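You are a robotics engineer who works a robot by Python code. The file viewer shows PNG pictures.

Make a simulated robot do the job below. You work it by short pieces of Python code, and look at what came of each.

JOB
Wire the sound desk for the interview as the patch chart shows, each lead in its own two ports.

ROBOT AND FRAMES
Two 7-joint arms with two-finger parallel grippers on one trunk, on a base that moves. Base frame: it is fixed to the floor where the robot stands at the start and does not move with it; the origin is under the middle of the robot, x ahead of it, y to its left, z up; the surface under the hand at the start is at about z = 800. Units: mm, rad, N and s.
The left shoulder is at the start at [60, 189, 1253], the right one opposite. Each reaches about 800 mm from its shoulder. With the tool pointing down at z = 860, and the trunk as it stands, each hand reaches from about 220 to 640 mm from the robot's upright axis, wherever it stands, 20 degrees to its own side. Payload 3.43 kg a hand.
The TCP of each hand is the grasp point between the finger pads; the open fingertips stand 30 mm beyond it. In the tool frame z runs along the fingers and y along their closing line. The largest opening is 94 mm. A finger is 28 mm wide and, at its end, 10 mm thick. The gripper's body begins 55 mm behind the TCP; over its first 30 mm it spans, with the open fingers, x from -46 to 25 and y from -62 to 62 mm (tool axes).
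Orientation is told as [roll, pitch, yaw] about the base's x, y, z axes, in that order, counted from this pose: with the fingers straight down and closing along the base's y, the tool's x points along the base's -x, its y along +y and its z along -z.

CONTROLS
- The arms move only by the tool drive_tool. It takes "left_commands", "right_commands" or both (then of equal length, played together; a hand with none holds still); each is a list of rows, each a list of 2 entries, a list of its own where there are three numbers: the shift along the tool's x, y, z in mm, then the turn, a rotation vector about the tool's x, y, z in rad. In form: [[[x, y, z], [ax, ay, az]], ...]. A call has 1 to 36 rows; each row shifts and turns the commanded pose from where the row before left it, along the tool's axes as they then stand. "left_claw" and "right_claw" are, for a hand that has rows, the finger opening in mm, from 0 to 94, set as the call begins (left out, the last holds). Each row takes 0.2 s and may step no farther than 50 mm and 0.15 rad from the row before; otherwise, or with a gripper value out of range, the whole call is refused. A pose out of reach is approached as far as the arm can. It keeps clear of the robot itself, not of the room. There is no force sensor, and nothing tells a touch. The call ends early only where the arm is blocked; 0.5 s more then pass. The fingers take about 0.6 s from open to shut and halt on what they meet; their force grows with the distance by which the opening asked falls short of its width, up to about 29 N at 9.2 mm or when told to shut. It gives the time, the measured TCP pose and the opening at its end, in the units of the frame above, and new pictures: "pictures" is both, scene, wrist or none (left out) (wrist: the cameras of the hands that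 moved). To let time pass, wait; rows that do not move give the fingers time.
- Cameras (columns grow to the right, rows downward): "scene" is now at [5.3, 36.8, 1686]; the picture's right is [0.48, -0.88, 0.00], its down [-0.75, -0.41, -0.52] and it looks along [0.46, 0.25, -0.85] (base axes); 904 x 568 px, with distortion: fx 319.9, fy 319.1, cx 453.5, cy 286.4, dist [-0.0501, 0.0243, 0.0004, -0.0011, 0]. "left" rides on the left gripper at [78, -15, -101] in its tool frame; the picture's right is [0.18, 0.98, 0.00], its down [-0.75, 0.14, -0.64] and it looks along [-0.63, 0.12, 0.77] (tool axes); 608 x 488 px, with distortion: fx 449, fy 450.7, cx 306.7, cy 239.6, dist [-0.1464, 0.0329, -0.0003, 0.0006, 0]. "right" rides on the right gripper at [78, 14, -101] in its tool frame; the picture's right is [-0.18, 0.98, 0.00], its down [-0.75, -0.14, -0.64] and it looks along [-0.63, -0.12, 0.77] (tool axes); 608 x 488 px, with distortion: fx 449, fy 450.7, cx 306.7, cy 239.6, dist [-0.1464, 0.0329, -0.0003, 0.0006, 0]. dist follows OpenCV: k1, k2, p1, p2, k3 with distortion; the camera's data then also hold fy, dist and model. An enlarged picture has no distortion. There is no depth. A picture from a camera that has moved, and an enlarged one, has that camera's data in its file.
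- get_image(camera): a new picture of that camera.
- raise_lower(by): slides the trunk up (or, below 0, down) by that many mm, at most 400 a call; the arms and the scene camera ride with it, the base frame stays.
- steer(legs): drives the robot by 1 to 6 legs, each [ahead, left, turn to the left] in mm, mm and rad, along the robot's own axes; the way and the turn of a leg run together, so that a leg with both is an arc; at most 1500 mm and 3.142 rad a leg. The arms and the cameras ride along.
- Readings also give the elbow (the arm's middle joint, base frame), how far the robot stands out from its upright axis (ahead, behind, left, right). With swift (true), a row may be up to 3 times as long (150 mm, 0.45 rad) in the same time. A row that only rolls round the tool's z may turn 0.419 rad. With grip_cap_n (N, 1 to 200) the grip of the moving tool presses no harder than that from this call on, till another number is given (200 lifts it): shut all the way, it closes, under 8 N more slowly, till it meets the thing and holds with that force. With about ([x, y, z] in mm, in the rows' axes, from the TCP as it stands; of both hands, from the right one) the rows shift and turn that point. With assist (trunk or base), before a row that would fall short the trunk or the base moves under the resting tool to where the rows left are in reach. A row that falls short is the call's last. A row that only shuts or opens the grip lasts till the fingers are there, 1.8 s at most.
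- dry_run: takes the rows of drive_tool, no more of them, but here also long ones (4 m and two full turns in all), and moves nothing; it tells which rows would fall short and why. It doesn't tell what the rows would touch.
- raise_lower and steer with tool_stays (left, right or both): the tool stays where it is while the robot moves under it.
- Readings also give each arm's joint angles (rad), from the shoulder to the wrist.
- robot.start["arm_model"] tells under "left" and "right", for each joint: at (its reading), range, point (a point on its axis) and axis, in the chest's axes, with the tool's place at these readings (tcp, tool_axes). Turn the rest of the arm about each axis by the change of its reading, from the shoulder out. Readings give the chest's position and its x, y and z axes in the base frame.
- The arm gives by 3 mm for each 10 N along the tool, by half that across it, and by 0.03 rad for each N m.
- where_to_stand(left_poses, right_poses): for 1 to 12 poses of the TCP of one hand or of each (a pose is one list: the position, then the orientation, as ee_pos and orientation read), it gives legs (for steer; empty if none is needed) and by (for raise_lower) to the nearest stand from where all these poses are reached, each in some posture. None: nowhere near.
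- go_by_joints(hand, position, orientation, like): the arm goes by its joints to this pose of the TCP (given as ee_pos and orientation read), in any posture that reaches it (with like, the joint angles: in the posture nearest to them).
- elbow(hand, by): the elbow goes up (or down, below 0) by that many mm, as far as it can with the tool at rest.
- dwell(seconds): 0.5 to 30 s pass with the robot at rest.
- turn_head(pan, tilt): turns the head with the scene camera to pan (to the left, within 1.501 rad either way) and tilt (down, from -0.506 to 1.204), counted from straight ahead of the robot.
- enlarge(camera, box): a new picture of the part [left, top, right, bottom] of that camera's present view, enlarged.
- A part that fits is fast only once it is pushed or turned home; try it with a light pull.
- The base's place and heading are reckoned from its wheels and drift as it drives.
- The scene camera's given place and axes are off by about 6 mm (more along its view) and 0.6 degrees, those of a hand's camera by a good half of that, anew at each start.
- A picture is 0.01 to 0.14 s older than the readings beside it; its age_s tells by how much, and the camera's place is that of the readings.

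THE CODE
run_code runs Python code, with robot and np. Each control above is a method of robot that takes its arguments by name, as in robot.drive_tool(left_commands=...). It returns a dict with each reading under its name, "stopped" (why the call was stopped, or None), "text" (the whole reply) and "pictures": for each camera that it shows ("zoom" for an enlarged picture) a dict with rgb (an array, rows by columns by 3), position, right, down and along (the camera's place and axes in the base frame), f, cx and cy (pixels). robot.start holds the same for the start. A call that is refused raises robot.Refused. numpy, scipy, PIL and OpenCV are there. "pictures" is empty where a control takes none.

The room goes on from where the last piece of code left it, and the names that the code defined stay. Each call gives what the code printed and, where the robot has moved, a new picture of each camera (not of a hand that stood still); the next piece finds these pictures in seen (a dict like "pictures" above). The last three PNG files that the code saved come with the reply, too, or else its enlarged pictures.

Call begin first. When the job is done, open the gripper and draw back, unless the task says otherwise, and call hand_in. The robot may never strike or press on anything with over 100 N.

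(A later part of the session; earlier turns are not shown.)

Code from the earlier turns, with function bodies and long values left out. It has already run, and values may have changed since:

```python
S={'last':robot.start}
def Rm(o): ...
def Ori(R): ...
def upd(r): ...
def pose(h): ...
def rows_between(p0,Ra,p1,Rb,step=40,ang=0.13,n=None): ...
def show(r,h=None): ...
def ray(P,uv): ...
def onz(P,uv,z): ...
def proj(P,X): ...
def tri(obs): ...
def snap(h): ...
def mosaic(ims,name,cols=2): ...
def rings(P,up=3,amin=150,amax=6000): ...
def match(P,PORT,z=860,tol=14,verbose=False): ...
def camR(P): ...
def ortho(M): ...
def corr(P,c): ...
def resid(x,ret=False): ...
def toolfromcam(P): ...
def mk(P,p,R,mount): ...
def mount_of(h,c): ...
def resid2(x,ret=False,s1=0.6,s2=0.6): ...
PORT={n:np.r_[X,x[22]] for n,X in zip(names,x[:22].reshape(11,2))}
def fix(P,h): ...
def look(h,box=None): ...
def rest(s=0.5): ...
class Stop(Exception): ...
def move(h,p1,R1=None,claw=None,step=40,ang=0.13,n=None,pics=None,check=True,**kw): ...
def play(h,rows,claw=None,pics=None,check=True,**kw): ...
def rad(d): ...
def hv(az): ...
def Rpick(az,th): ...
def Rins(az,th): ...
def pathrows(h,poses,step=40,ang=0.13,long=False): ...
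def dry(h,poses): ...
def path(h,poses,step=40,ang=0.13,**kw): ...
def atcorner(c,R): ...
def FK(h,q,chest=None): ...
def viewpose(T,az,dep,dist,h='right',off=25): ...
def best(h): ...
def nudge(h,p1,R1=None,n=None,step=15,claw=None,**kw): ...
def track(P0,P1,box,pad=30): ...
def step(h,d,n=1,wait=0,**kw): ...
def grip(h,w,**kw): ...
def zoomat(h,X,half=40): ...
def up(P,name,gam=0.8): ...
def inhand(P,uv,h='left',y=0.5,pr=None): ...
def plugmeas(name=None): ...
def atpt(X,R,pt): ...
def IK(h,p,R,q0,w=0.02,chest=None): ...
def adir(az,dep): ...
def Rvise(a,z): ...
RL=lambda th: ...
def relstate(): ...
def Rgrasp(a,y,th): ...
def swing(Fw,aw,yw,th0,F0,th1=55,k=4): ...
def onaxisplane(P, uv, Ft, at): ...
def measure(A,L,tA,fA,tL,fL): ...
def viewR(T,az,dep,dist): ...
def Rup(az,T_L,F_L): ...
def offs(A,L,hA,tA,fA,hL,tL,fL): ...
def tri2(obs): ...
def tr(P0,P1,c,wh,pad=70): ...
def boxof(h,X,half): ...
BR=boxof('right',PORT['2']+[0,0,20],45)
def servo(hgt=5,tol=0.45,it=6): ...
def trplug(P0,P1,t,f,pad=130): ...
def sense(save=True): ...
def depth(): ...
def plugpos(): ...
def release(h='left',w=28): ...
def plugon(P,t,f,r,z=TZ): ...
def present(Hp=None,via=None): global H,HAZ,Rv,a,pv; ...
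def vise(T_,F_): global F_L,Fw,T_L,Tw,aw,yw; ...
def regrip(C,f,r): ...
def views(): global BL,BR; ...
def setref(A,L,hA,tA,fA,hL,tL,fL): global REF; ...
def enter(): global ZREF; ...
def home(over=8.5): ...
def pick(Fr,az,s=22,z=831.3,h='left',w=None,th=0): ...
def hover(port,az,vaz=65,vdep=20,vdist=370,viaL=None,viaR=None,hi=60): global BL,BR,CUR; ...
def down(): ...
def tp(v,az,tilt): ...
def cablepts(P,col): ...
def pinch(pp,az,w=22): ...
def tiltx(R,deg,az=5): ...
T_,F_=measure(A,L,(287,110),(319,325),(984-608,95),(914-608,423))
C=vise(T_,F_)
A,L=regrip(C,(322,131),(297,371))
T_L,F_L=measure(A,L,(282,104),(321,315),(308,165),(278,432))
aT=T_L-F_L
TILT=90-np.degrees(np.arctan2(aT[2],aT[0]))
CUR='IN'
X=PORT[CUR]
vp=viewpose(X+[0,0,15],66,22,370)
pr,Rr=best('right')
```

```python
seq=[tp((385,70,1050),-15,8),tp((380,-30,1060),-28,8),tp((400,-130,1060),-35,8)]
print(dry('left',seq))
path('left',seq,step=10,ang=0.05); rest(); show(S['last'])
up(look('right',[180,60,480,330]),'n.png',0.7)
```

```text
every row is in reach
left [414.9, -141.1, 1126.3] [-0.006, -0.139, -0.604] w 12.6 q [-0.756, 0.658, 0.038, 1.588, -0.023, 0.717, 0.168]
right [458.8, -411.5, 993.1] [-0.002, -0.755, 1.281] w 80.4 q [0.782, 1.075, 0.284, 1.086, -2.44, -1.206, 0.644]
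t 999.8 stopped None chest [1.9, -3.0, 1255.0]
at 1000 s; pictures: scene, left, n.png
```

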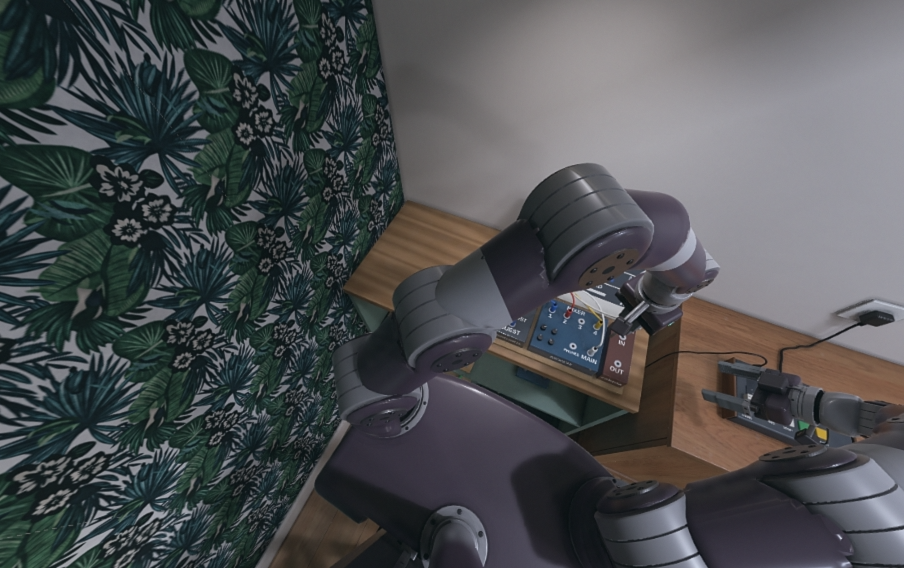

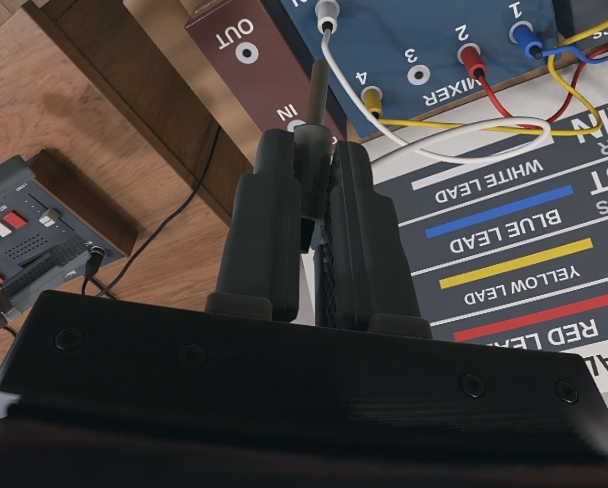

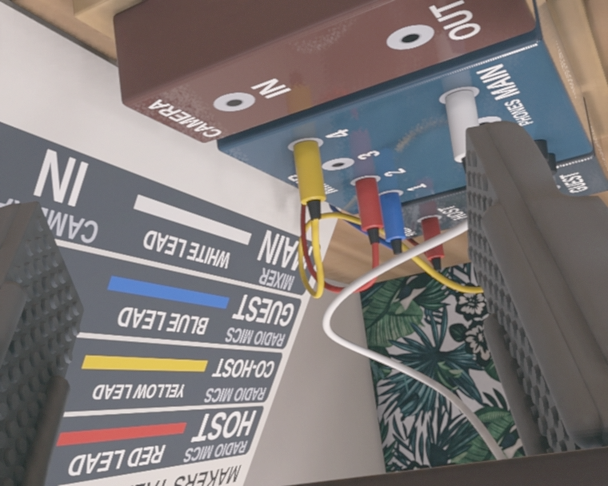

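```python
seq=[tp((460,-195,1030),-25,15),tp((510,-215,970),-10,27),tp(X+[0,0,45],-5,TILT)]
print(dry('left',seq+[tp(X+[0,0,-38],-5,TILT)]))
path('left',seq,step=10,ang=0.05); rest(); show(S['last'])
up(look('right',[180,60,480,330]),'n.png',0.7)
Z=look('scene',[480,240,700,400]); up(Z,'m.png',0.7)
```

```text
every row is in reach
left [527.3, -212.0, 970.9] [0.001, -0.624, -0.096] w 12.6 q [-0.841, 1.18, 0.202, 1.004, -1.026, 0.485, 1.614]
right [458.8, -411.5, 993.1] [-0.002, -0.755, 1.281] w 80.4 q [0.782, 1.073, 0.286, 1.089, -2.438, -1.206, 0.644]
t 1006.3 stopped None chest [2.1, -3.4, 1255.0]
at 1006 s; pictures: scene, left, n.png, m.png
```

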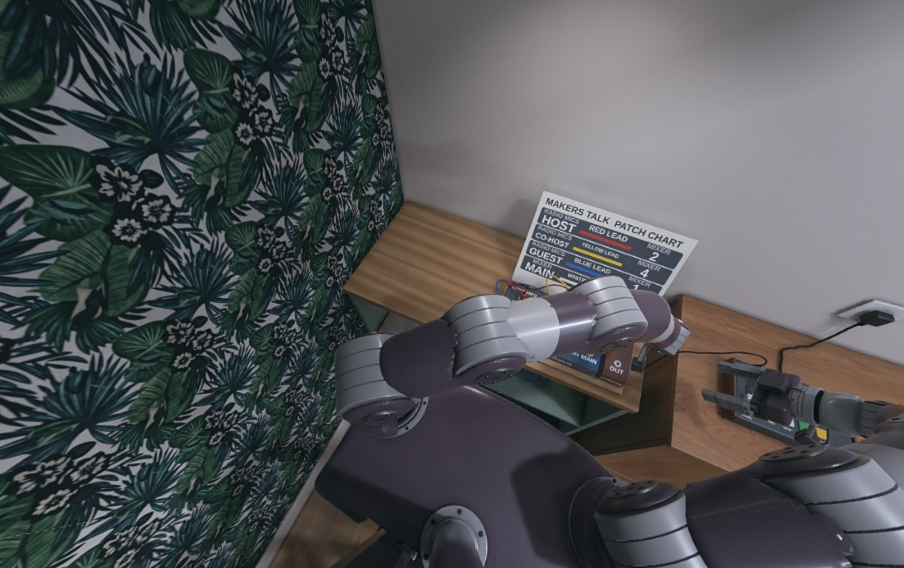

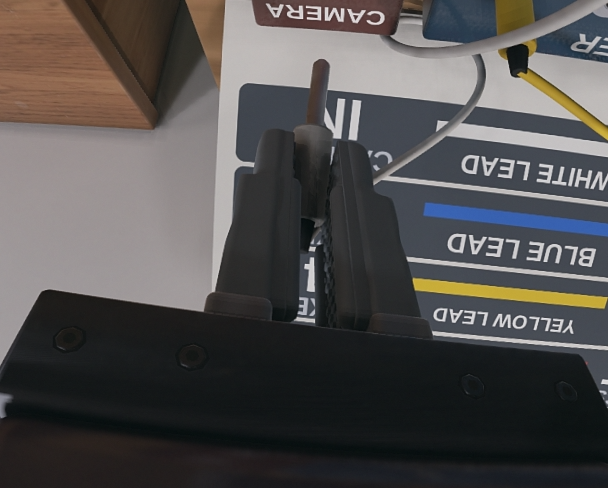

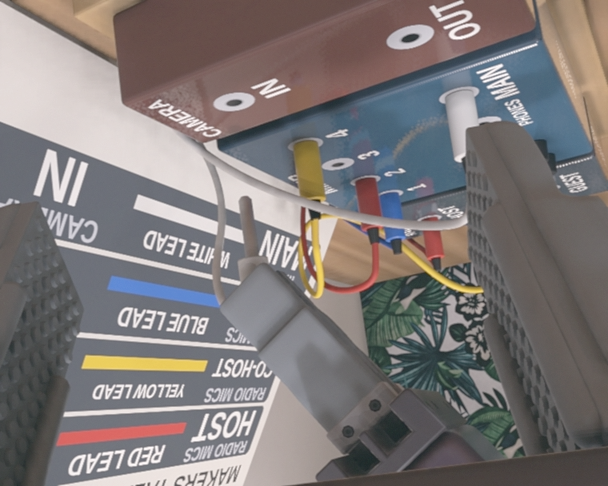

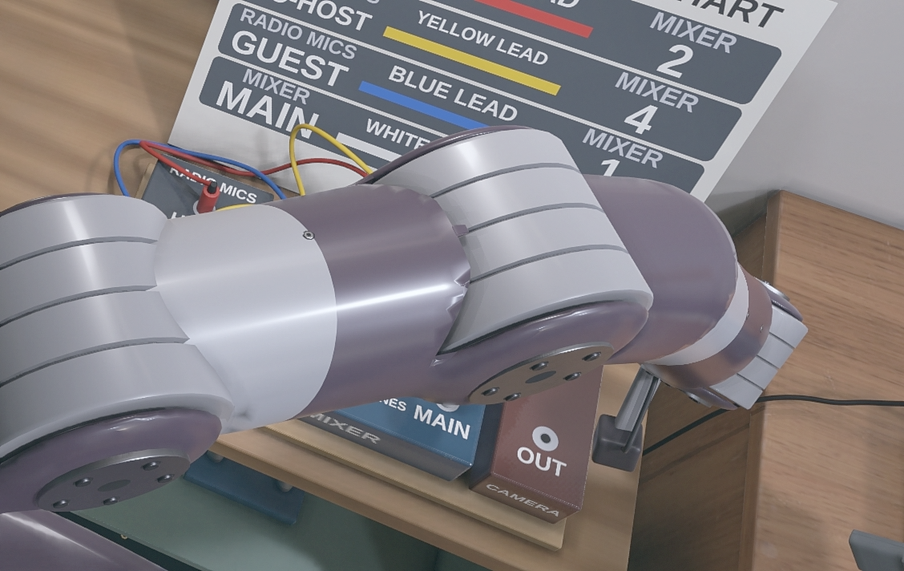

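```python
A,L=down(); show(S['last'])
```

```text
pred right [[290.0, 114.0], [298.0, 194.0], [322.0, 382.0]] left [[334.0, 98.0], [307.0, 206.0], [277.0, 471.0]]
left [526.8, -217.5, 939.8] [0.004, -0.623, -0.095] w 12.6 q [-0.85, 1.276, 0.199, 0.922, -1.035, 0.487, 1.634]
right [458.8, -411.5, 993.1] [-0.002, -0.755, 1.281] w 80.4 q [0.782, 1.073, 0.286, 1.089, -2.438, -1.206, 0.644]
t 1007.7 stopped None chest [2.4, -2.6, 1256.2]
at 1008 s; pictures: scene, left, m.png
```

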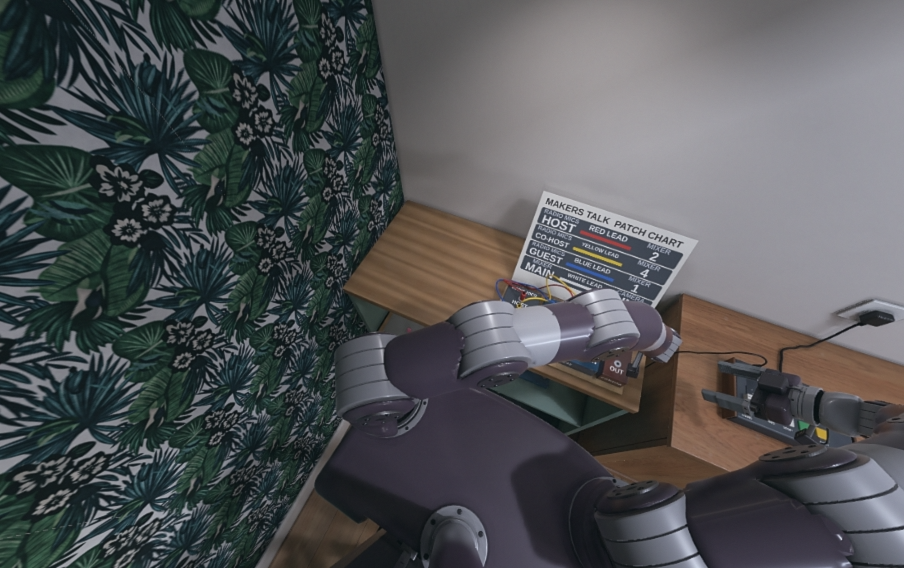

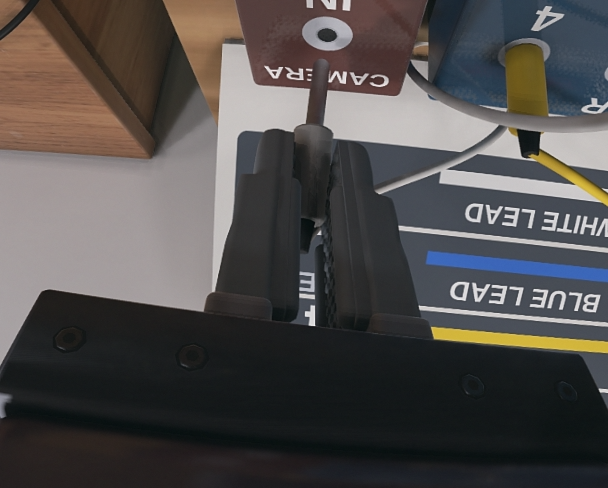

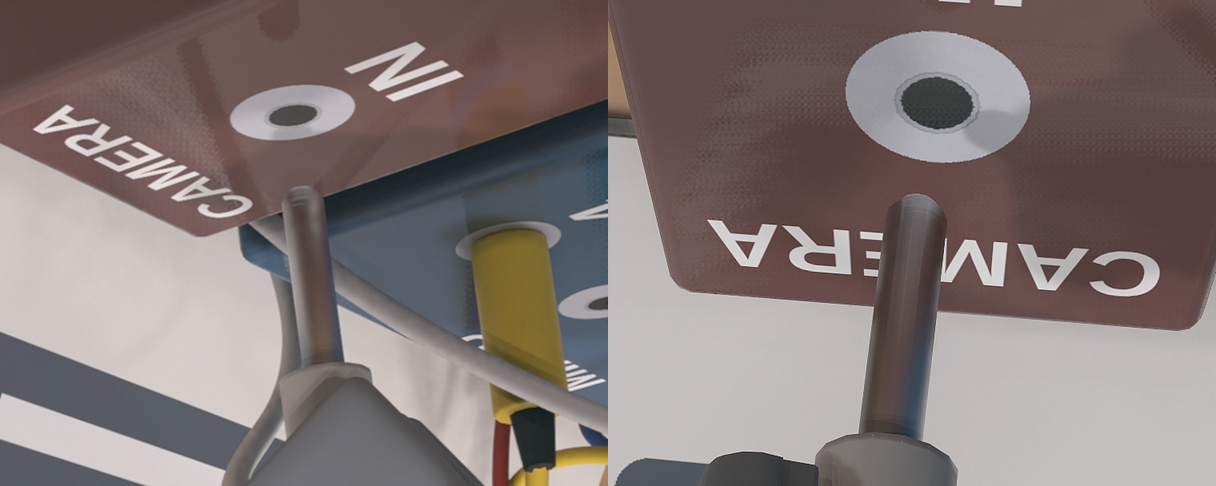

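```python
setref(A,L,(293,115),(302,189),(325,379),(329,102),(308,203),(278,470)); enter(); show(S['last'])
```

```text
hole [ 541.071 -216.853  861.112] 0.27 tip-hole [-0.32  -0.962 12.378] 0.33 lean deg [-0.301 -0.211] 0.23 len 29.8
tip-hole [-0.32 -0.96 12.38] q [1. 1. 1.] 0.27 0.33
tip-hole [ 1.4  -0.63  5.73] q [0.99 0.99 0.98] 0.01 0.26
tip-hole [-0.54 -0.27  5.4 ] q [0.99 0.99 0.97] 0.41 0.67
tip-hole [ 0.56 -0.18  4.85] q [0.99 0.98 0.98] 0.18 0.41
tip-hole [ 0.44 -0.2   4.8 ] q [0.99 0.98 0.98] 0.21 0.52
to go [-1.247 -0.036 24.453]
left [525.8, -216.5, 921.8] [0.01, -0.623, -0.097] w 12.6 q [-0.852, 1.328, 0.197, 0.874, -1.045, 0.489, 1.642]
right [458.9, -411.4, 993.1] [-0.002, -0.755, 1.281] w 80.4 q [0.782, 1.073, 0.286, 1.089, -2.438, -1.206, 0.644]
t 1013.5 stopped None chest [2.6, -2.6, 1256.1]
at 1013 s; pictures: scene, left, m.png, n.png
```

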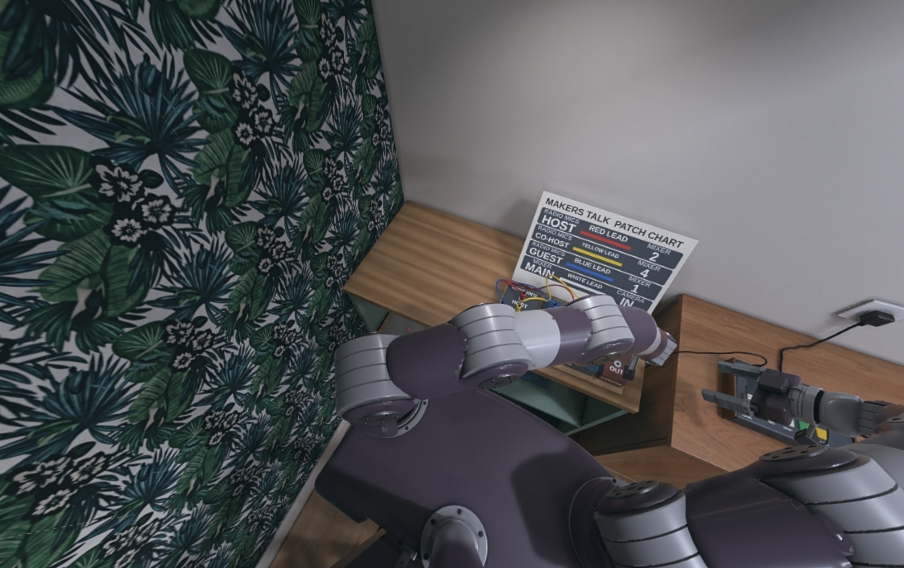

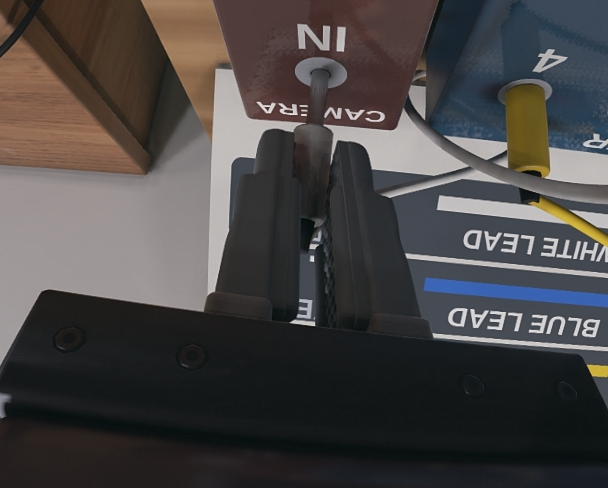

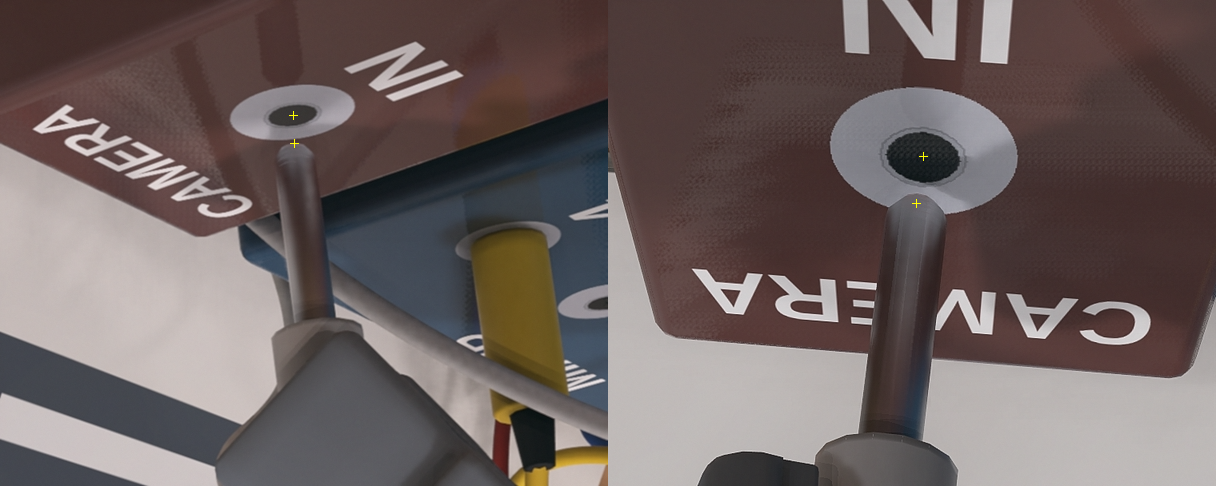

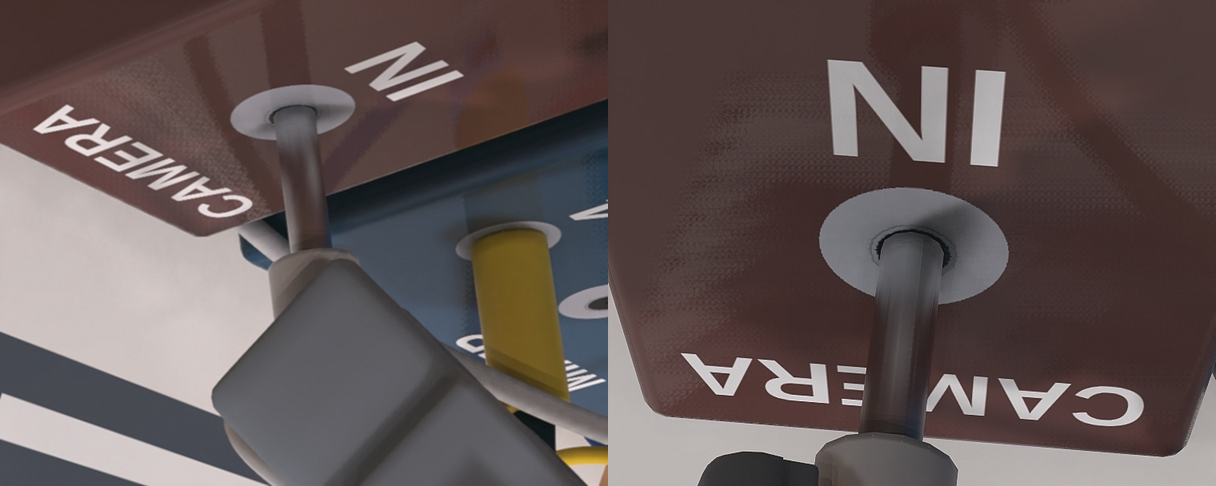

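```python
home(); show(S['last'])
```

```text
cmd 18.0 meas [-1.1 -0.5 19.3]
cmd 12.0 meas [-1.5  0.2 14.5]
cmd 8.0 meas [-2.1 -0.1 11.1]
cmd 4.0 meas [-1.2 -0.2  9.9]
cmd 1.0 meas [-1.  -1.   5.9]
cmd -2.0 meas [-1.8 -0.1  2.8]
cmd -4.5 meas [-0.8 -0.3  0.7]
cmd -6.5 meas [-0.8 -0.3  0.7]
cmd -8.5 meas [-1.7  0.   0.9]
cmd -3.5 meas [-1.6 -0.4  0.6]
cmd 1.0 meas [-1.3 -0.1  0.6]
left [526.1, -216.0, 898.5] [0.002, -0.622, -0.096] w 12.6 q [-0.846, 1.4, 0.197, 0.812, -1.054, 0.476, 1.651]
right [458.9, -410.9, 994.1] [-0.002, -0.755, 1.281] w 80.4 q [0.782, 1.07, 0.286, 1.091, -2.438, -1.204, 0.644]
t 1026.1 stopped None chest [3.0, -3.4, 1254.9]
at 1026 s; pictures: scene, left, n.png
```

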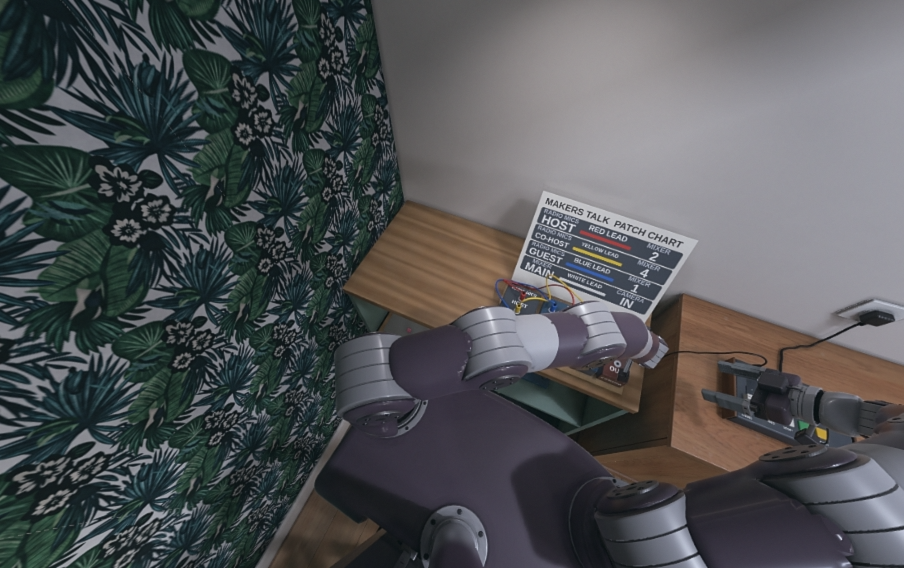

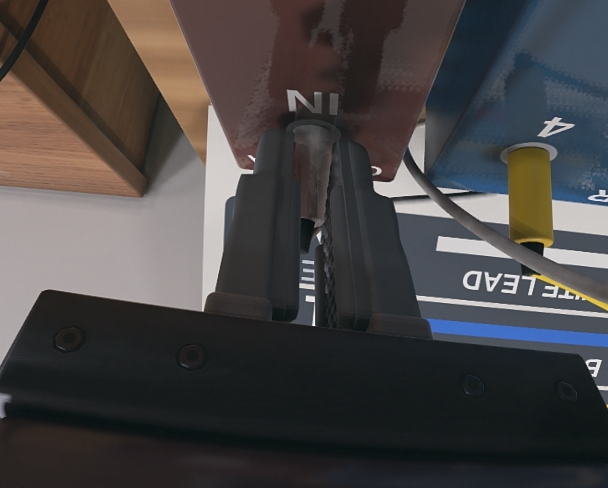

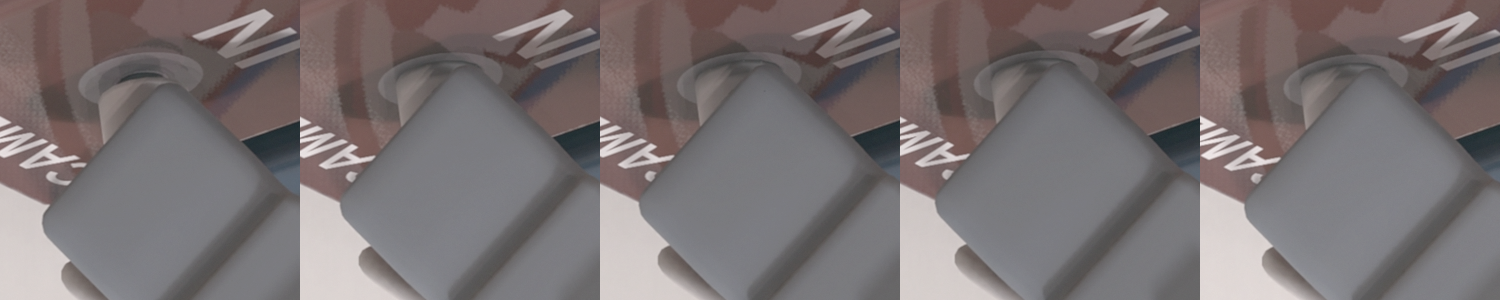

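```python
release(); rest(1.0); show(S['last'])
A=look('right',BR); up(A,'m.png',0.7); up(look('right',[180,40,480,280]),'n.png',0.7)
```

```text
left width 27.7 None
left [468.2, -209.2, 978.4] [0.009, -0.628, -0.098] w 27.6 q [-0.934, 1.012, 0.346, 1.175, -1.255, 0.482, 1.95]
right [458.6, -411.0, 992.7] [-0.002, -0.755, 1.281] w 80.4 q [0.782, 1.096, 0.284, 1.073, -2.436, -1.199, 0.641]
t 1030.3 stopped None chest [2.5, -1.5, 1261.8]
at 1030 s; pictures: scene, left, m.png, n.png
```

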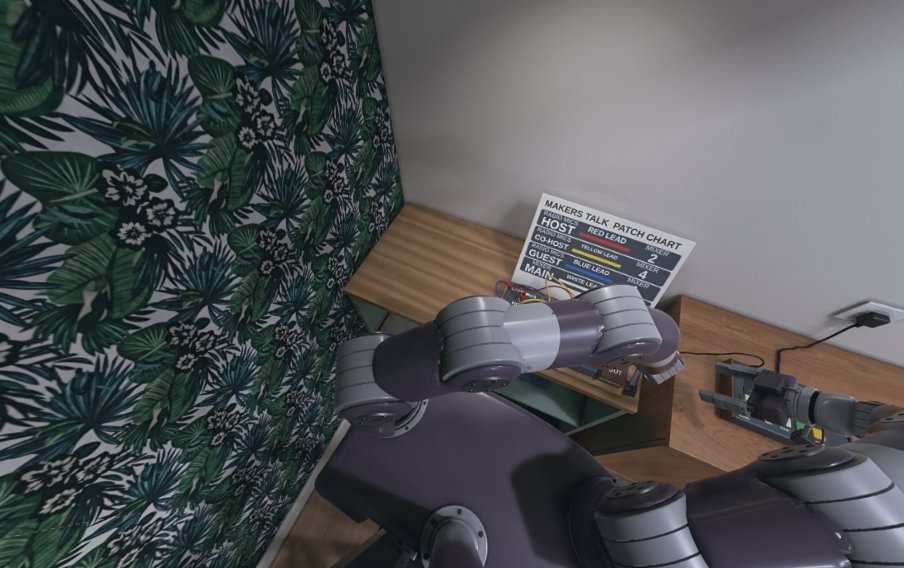

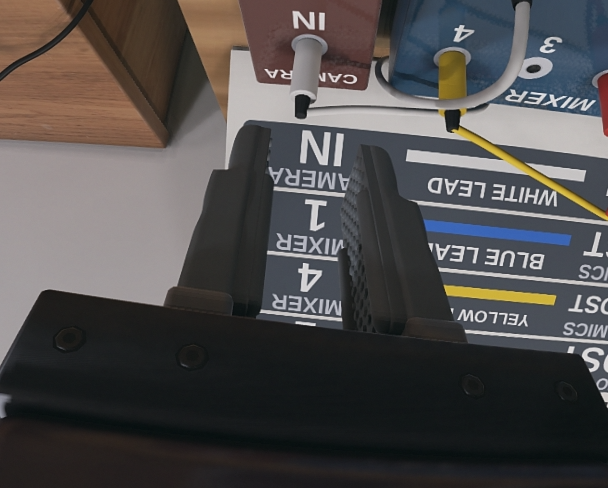

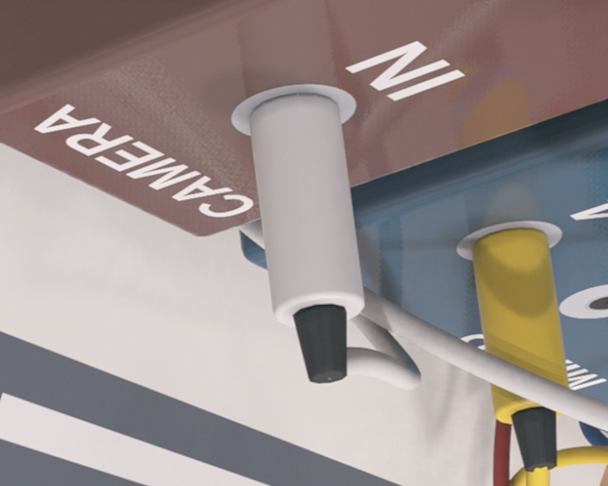

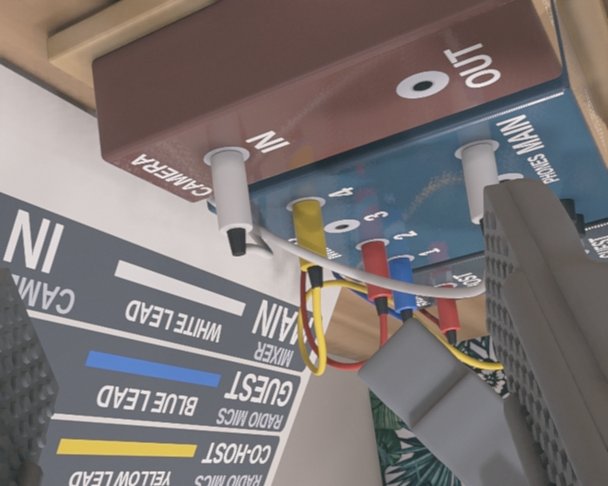

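```python
seq=[(np.array([430,-160,1060.]),Rpick(170,-15)),(np.array([390,50,1080.]),Rpick(170,-5)),(np.array([370,300,1060.]),Rpick(190,0))]
print(dry('left',seq))
path('left',seq,step=25,ang=0.08,claw=80); rest(); show(S['last'])
vp=viewpose(np.array([490,-60,875.]),55,20,400); print(vp[0],dry('right',[vp]))
path('right',[vp],step=20,ang=0.08,claw=94); rest()
ims=[]
for n in ['HOST','2','COHOST','4','GUEST','1','MAIN','IN']:
    k=n if n in PORT else int(n)
    P=zoomat('right',PORT[k]+[0,0,18],42); ims.append((255*(P['rgb'][::2,::2]/255.)**0.7).astype(np.uint8))
mosaic(ims,'m.png',4)
Z=look('scene',[470,180,720,410]); up(Z,'n.png',0.7)
```

```text
every row is in reach
left [366.0, 299.1, 1059.8] [-0.001, 0.006, 0.181] w 80.0 q [0.351, 0.403, 0.286, 2.063, 0.0, 0.393, -0.171]
right [458.4, -410.6, 992.9] [-0.002, -0.755, 1.281] w 80.4 q [0.784, 1.084, 0.283, 1.08, -2.44, -1.21, 0.646]
t 1036.7 stopped None chest [1.3, -0.5, 1256.2]
[ 350.109 -260.098  996.241] every row is in reach
at 1040 s; pictures: scene, right, left, m.png, n.png
```

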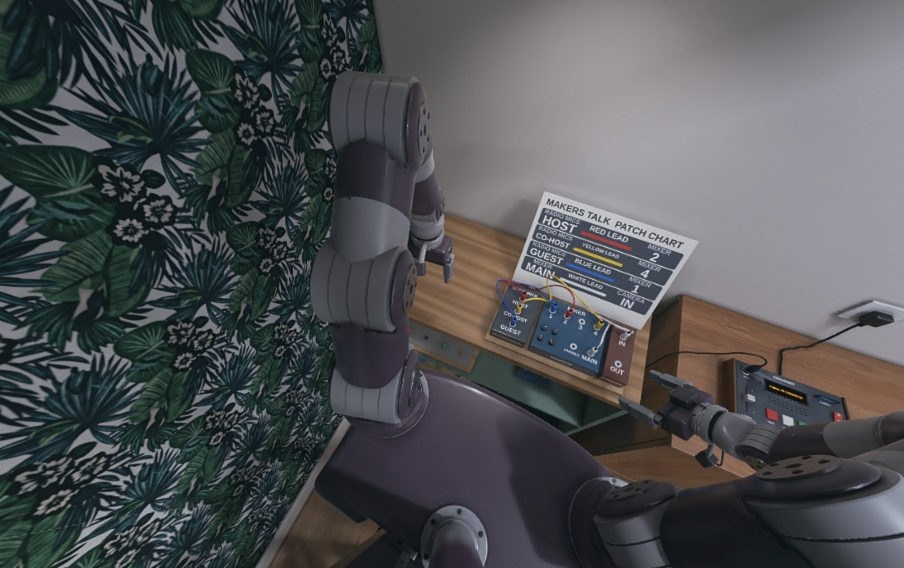

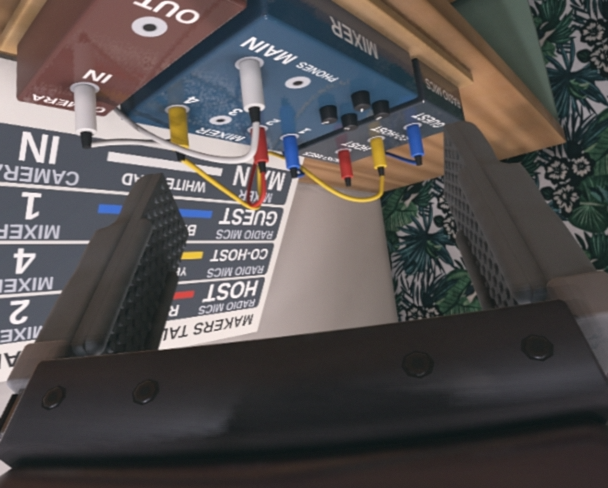

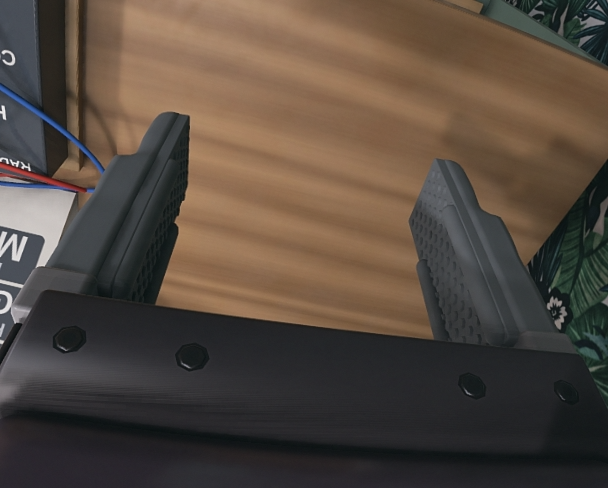

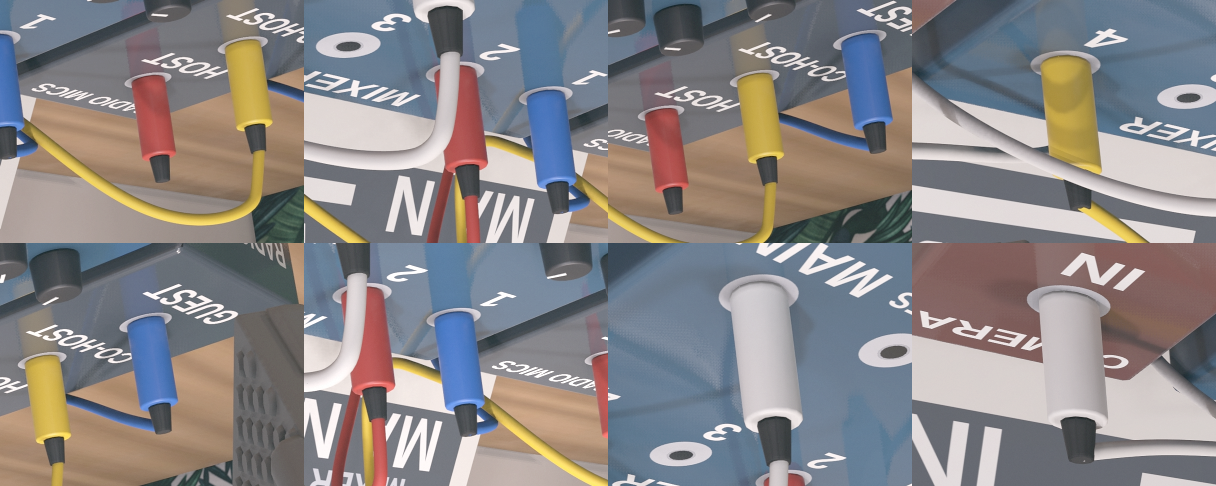

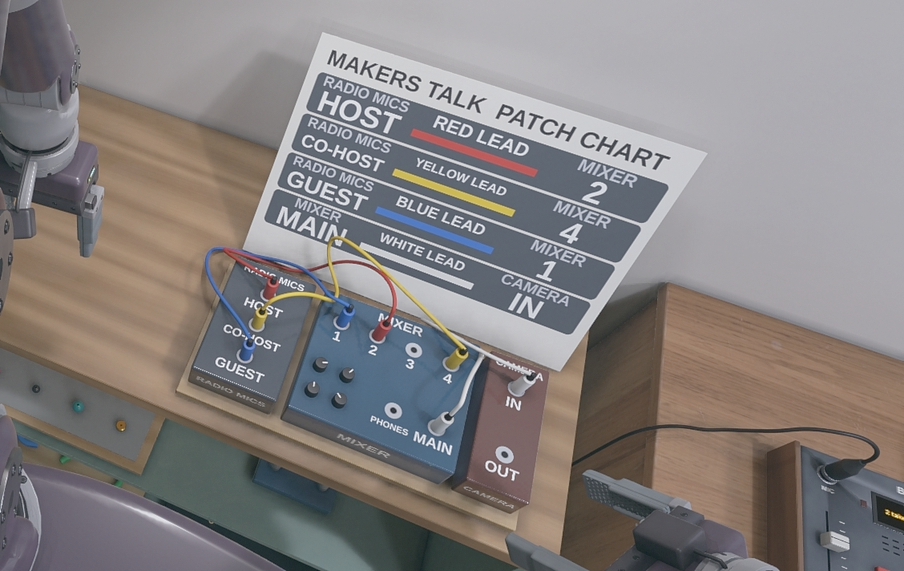

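```python
pr,Rr=best('right'); path('right',[(pr+[-20,-50,90],Rr)],step=20); rest(5.0); show(S['last'])
Z=look('scene',[485,265,655,395]); up(Z,'n.png',0.7)
```

```text
left [366.4, 299.5, 1059.1] [-0.001, 0.006, 0.181] w 80.0 q [0.351, 0.407, 0.286, 2.059, 0.0, 0.394, -0.171]
right [332.5, -308.5, 1086.5] [0.002, -0.785, 1.083] w 94.0 q [0.885, 0.347, 0.559, 1.908, -2.213, -0.951, 0.375]
t 1046.8 stopped None chest [1.2, 0.7, 1256.4]
at 1047 s; pictures: scene, right, n.png
```

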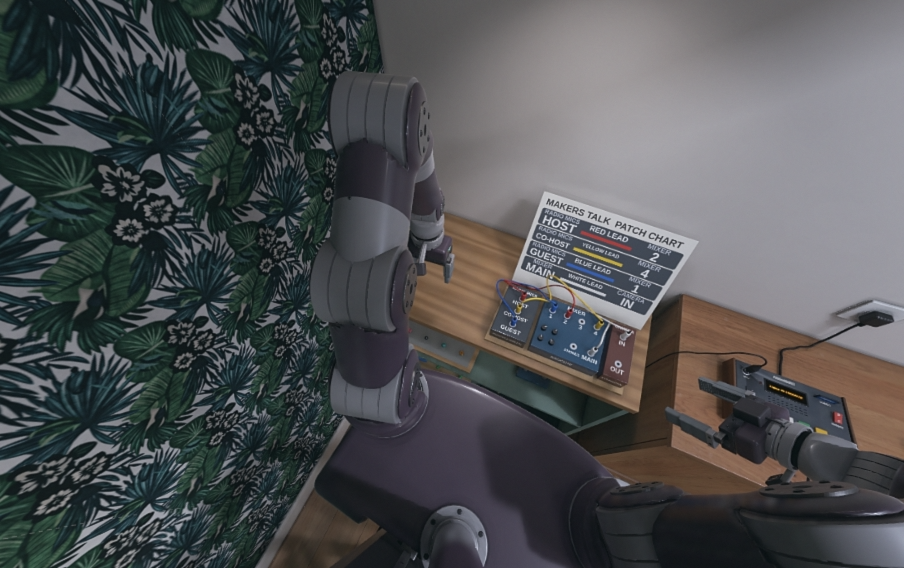

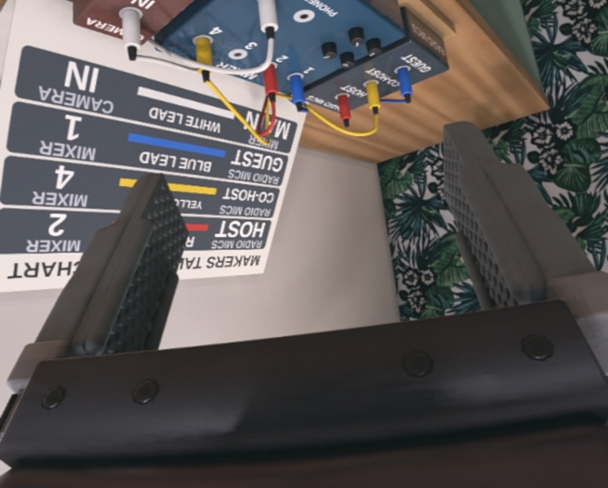

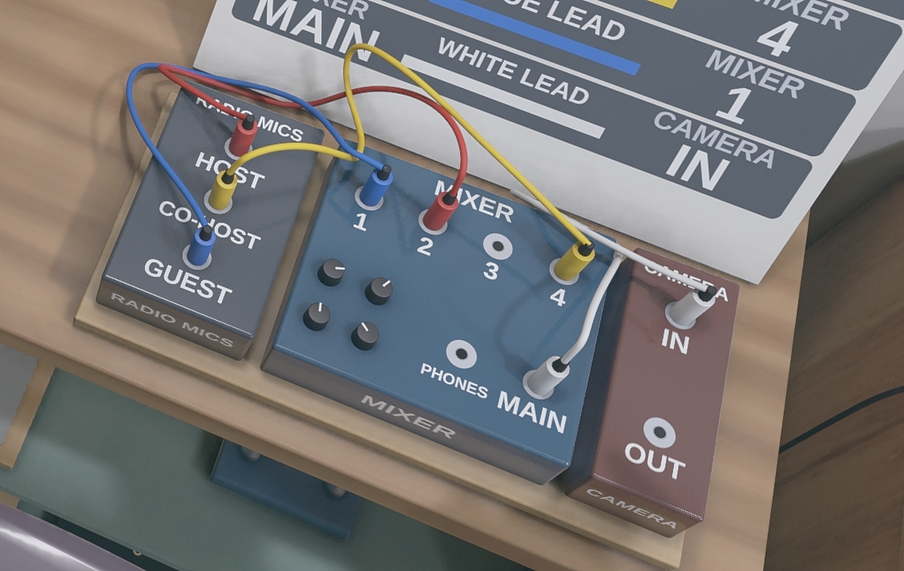

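Request:
hand_in()

```text
Handed in.
```

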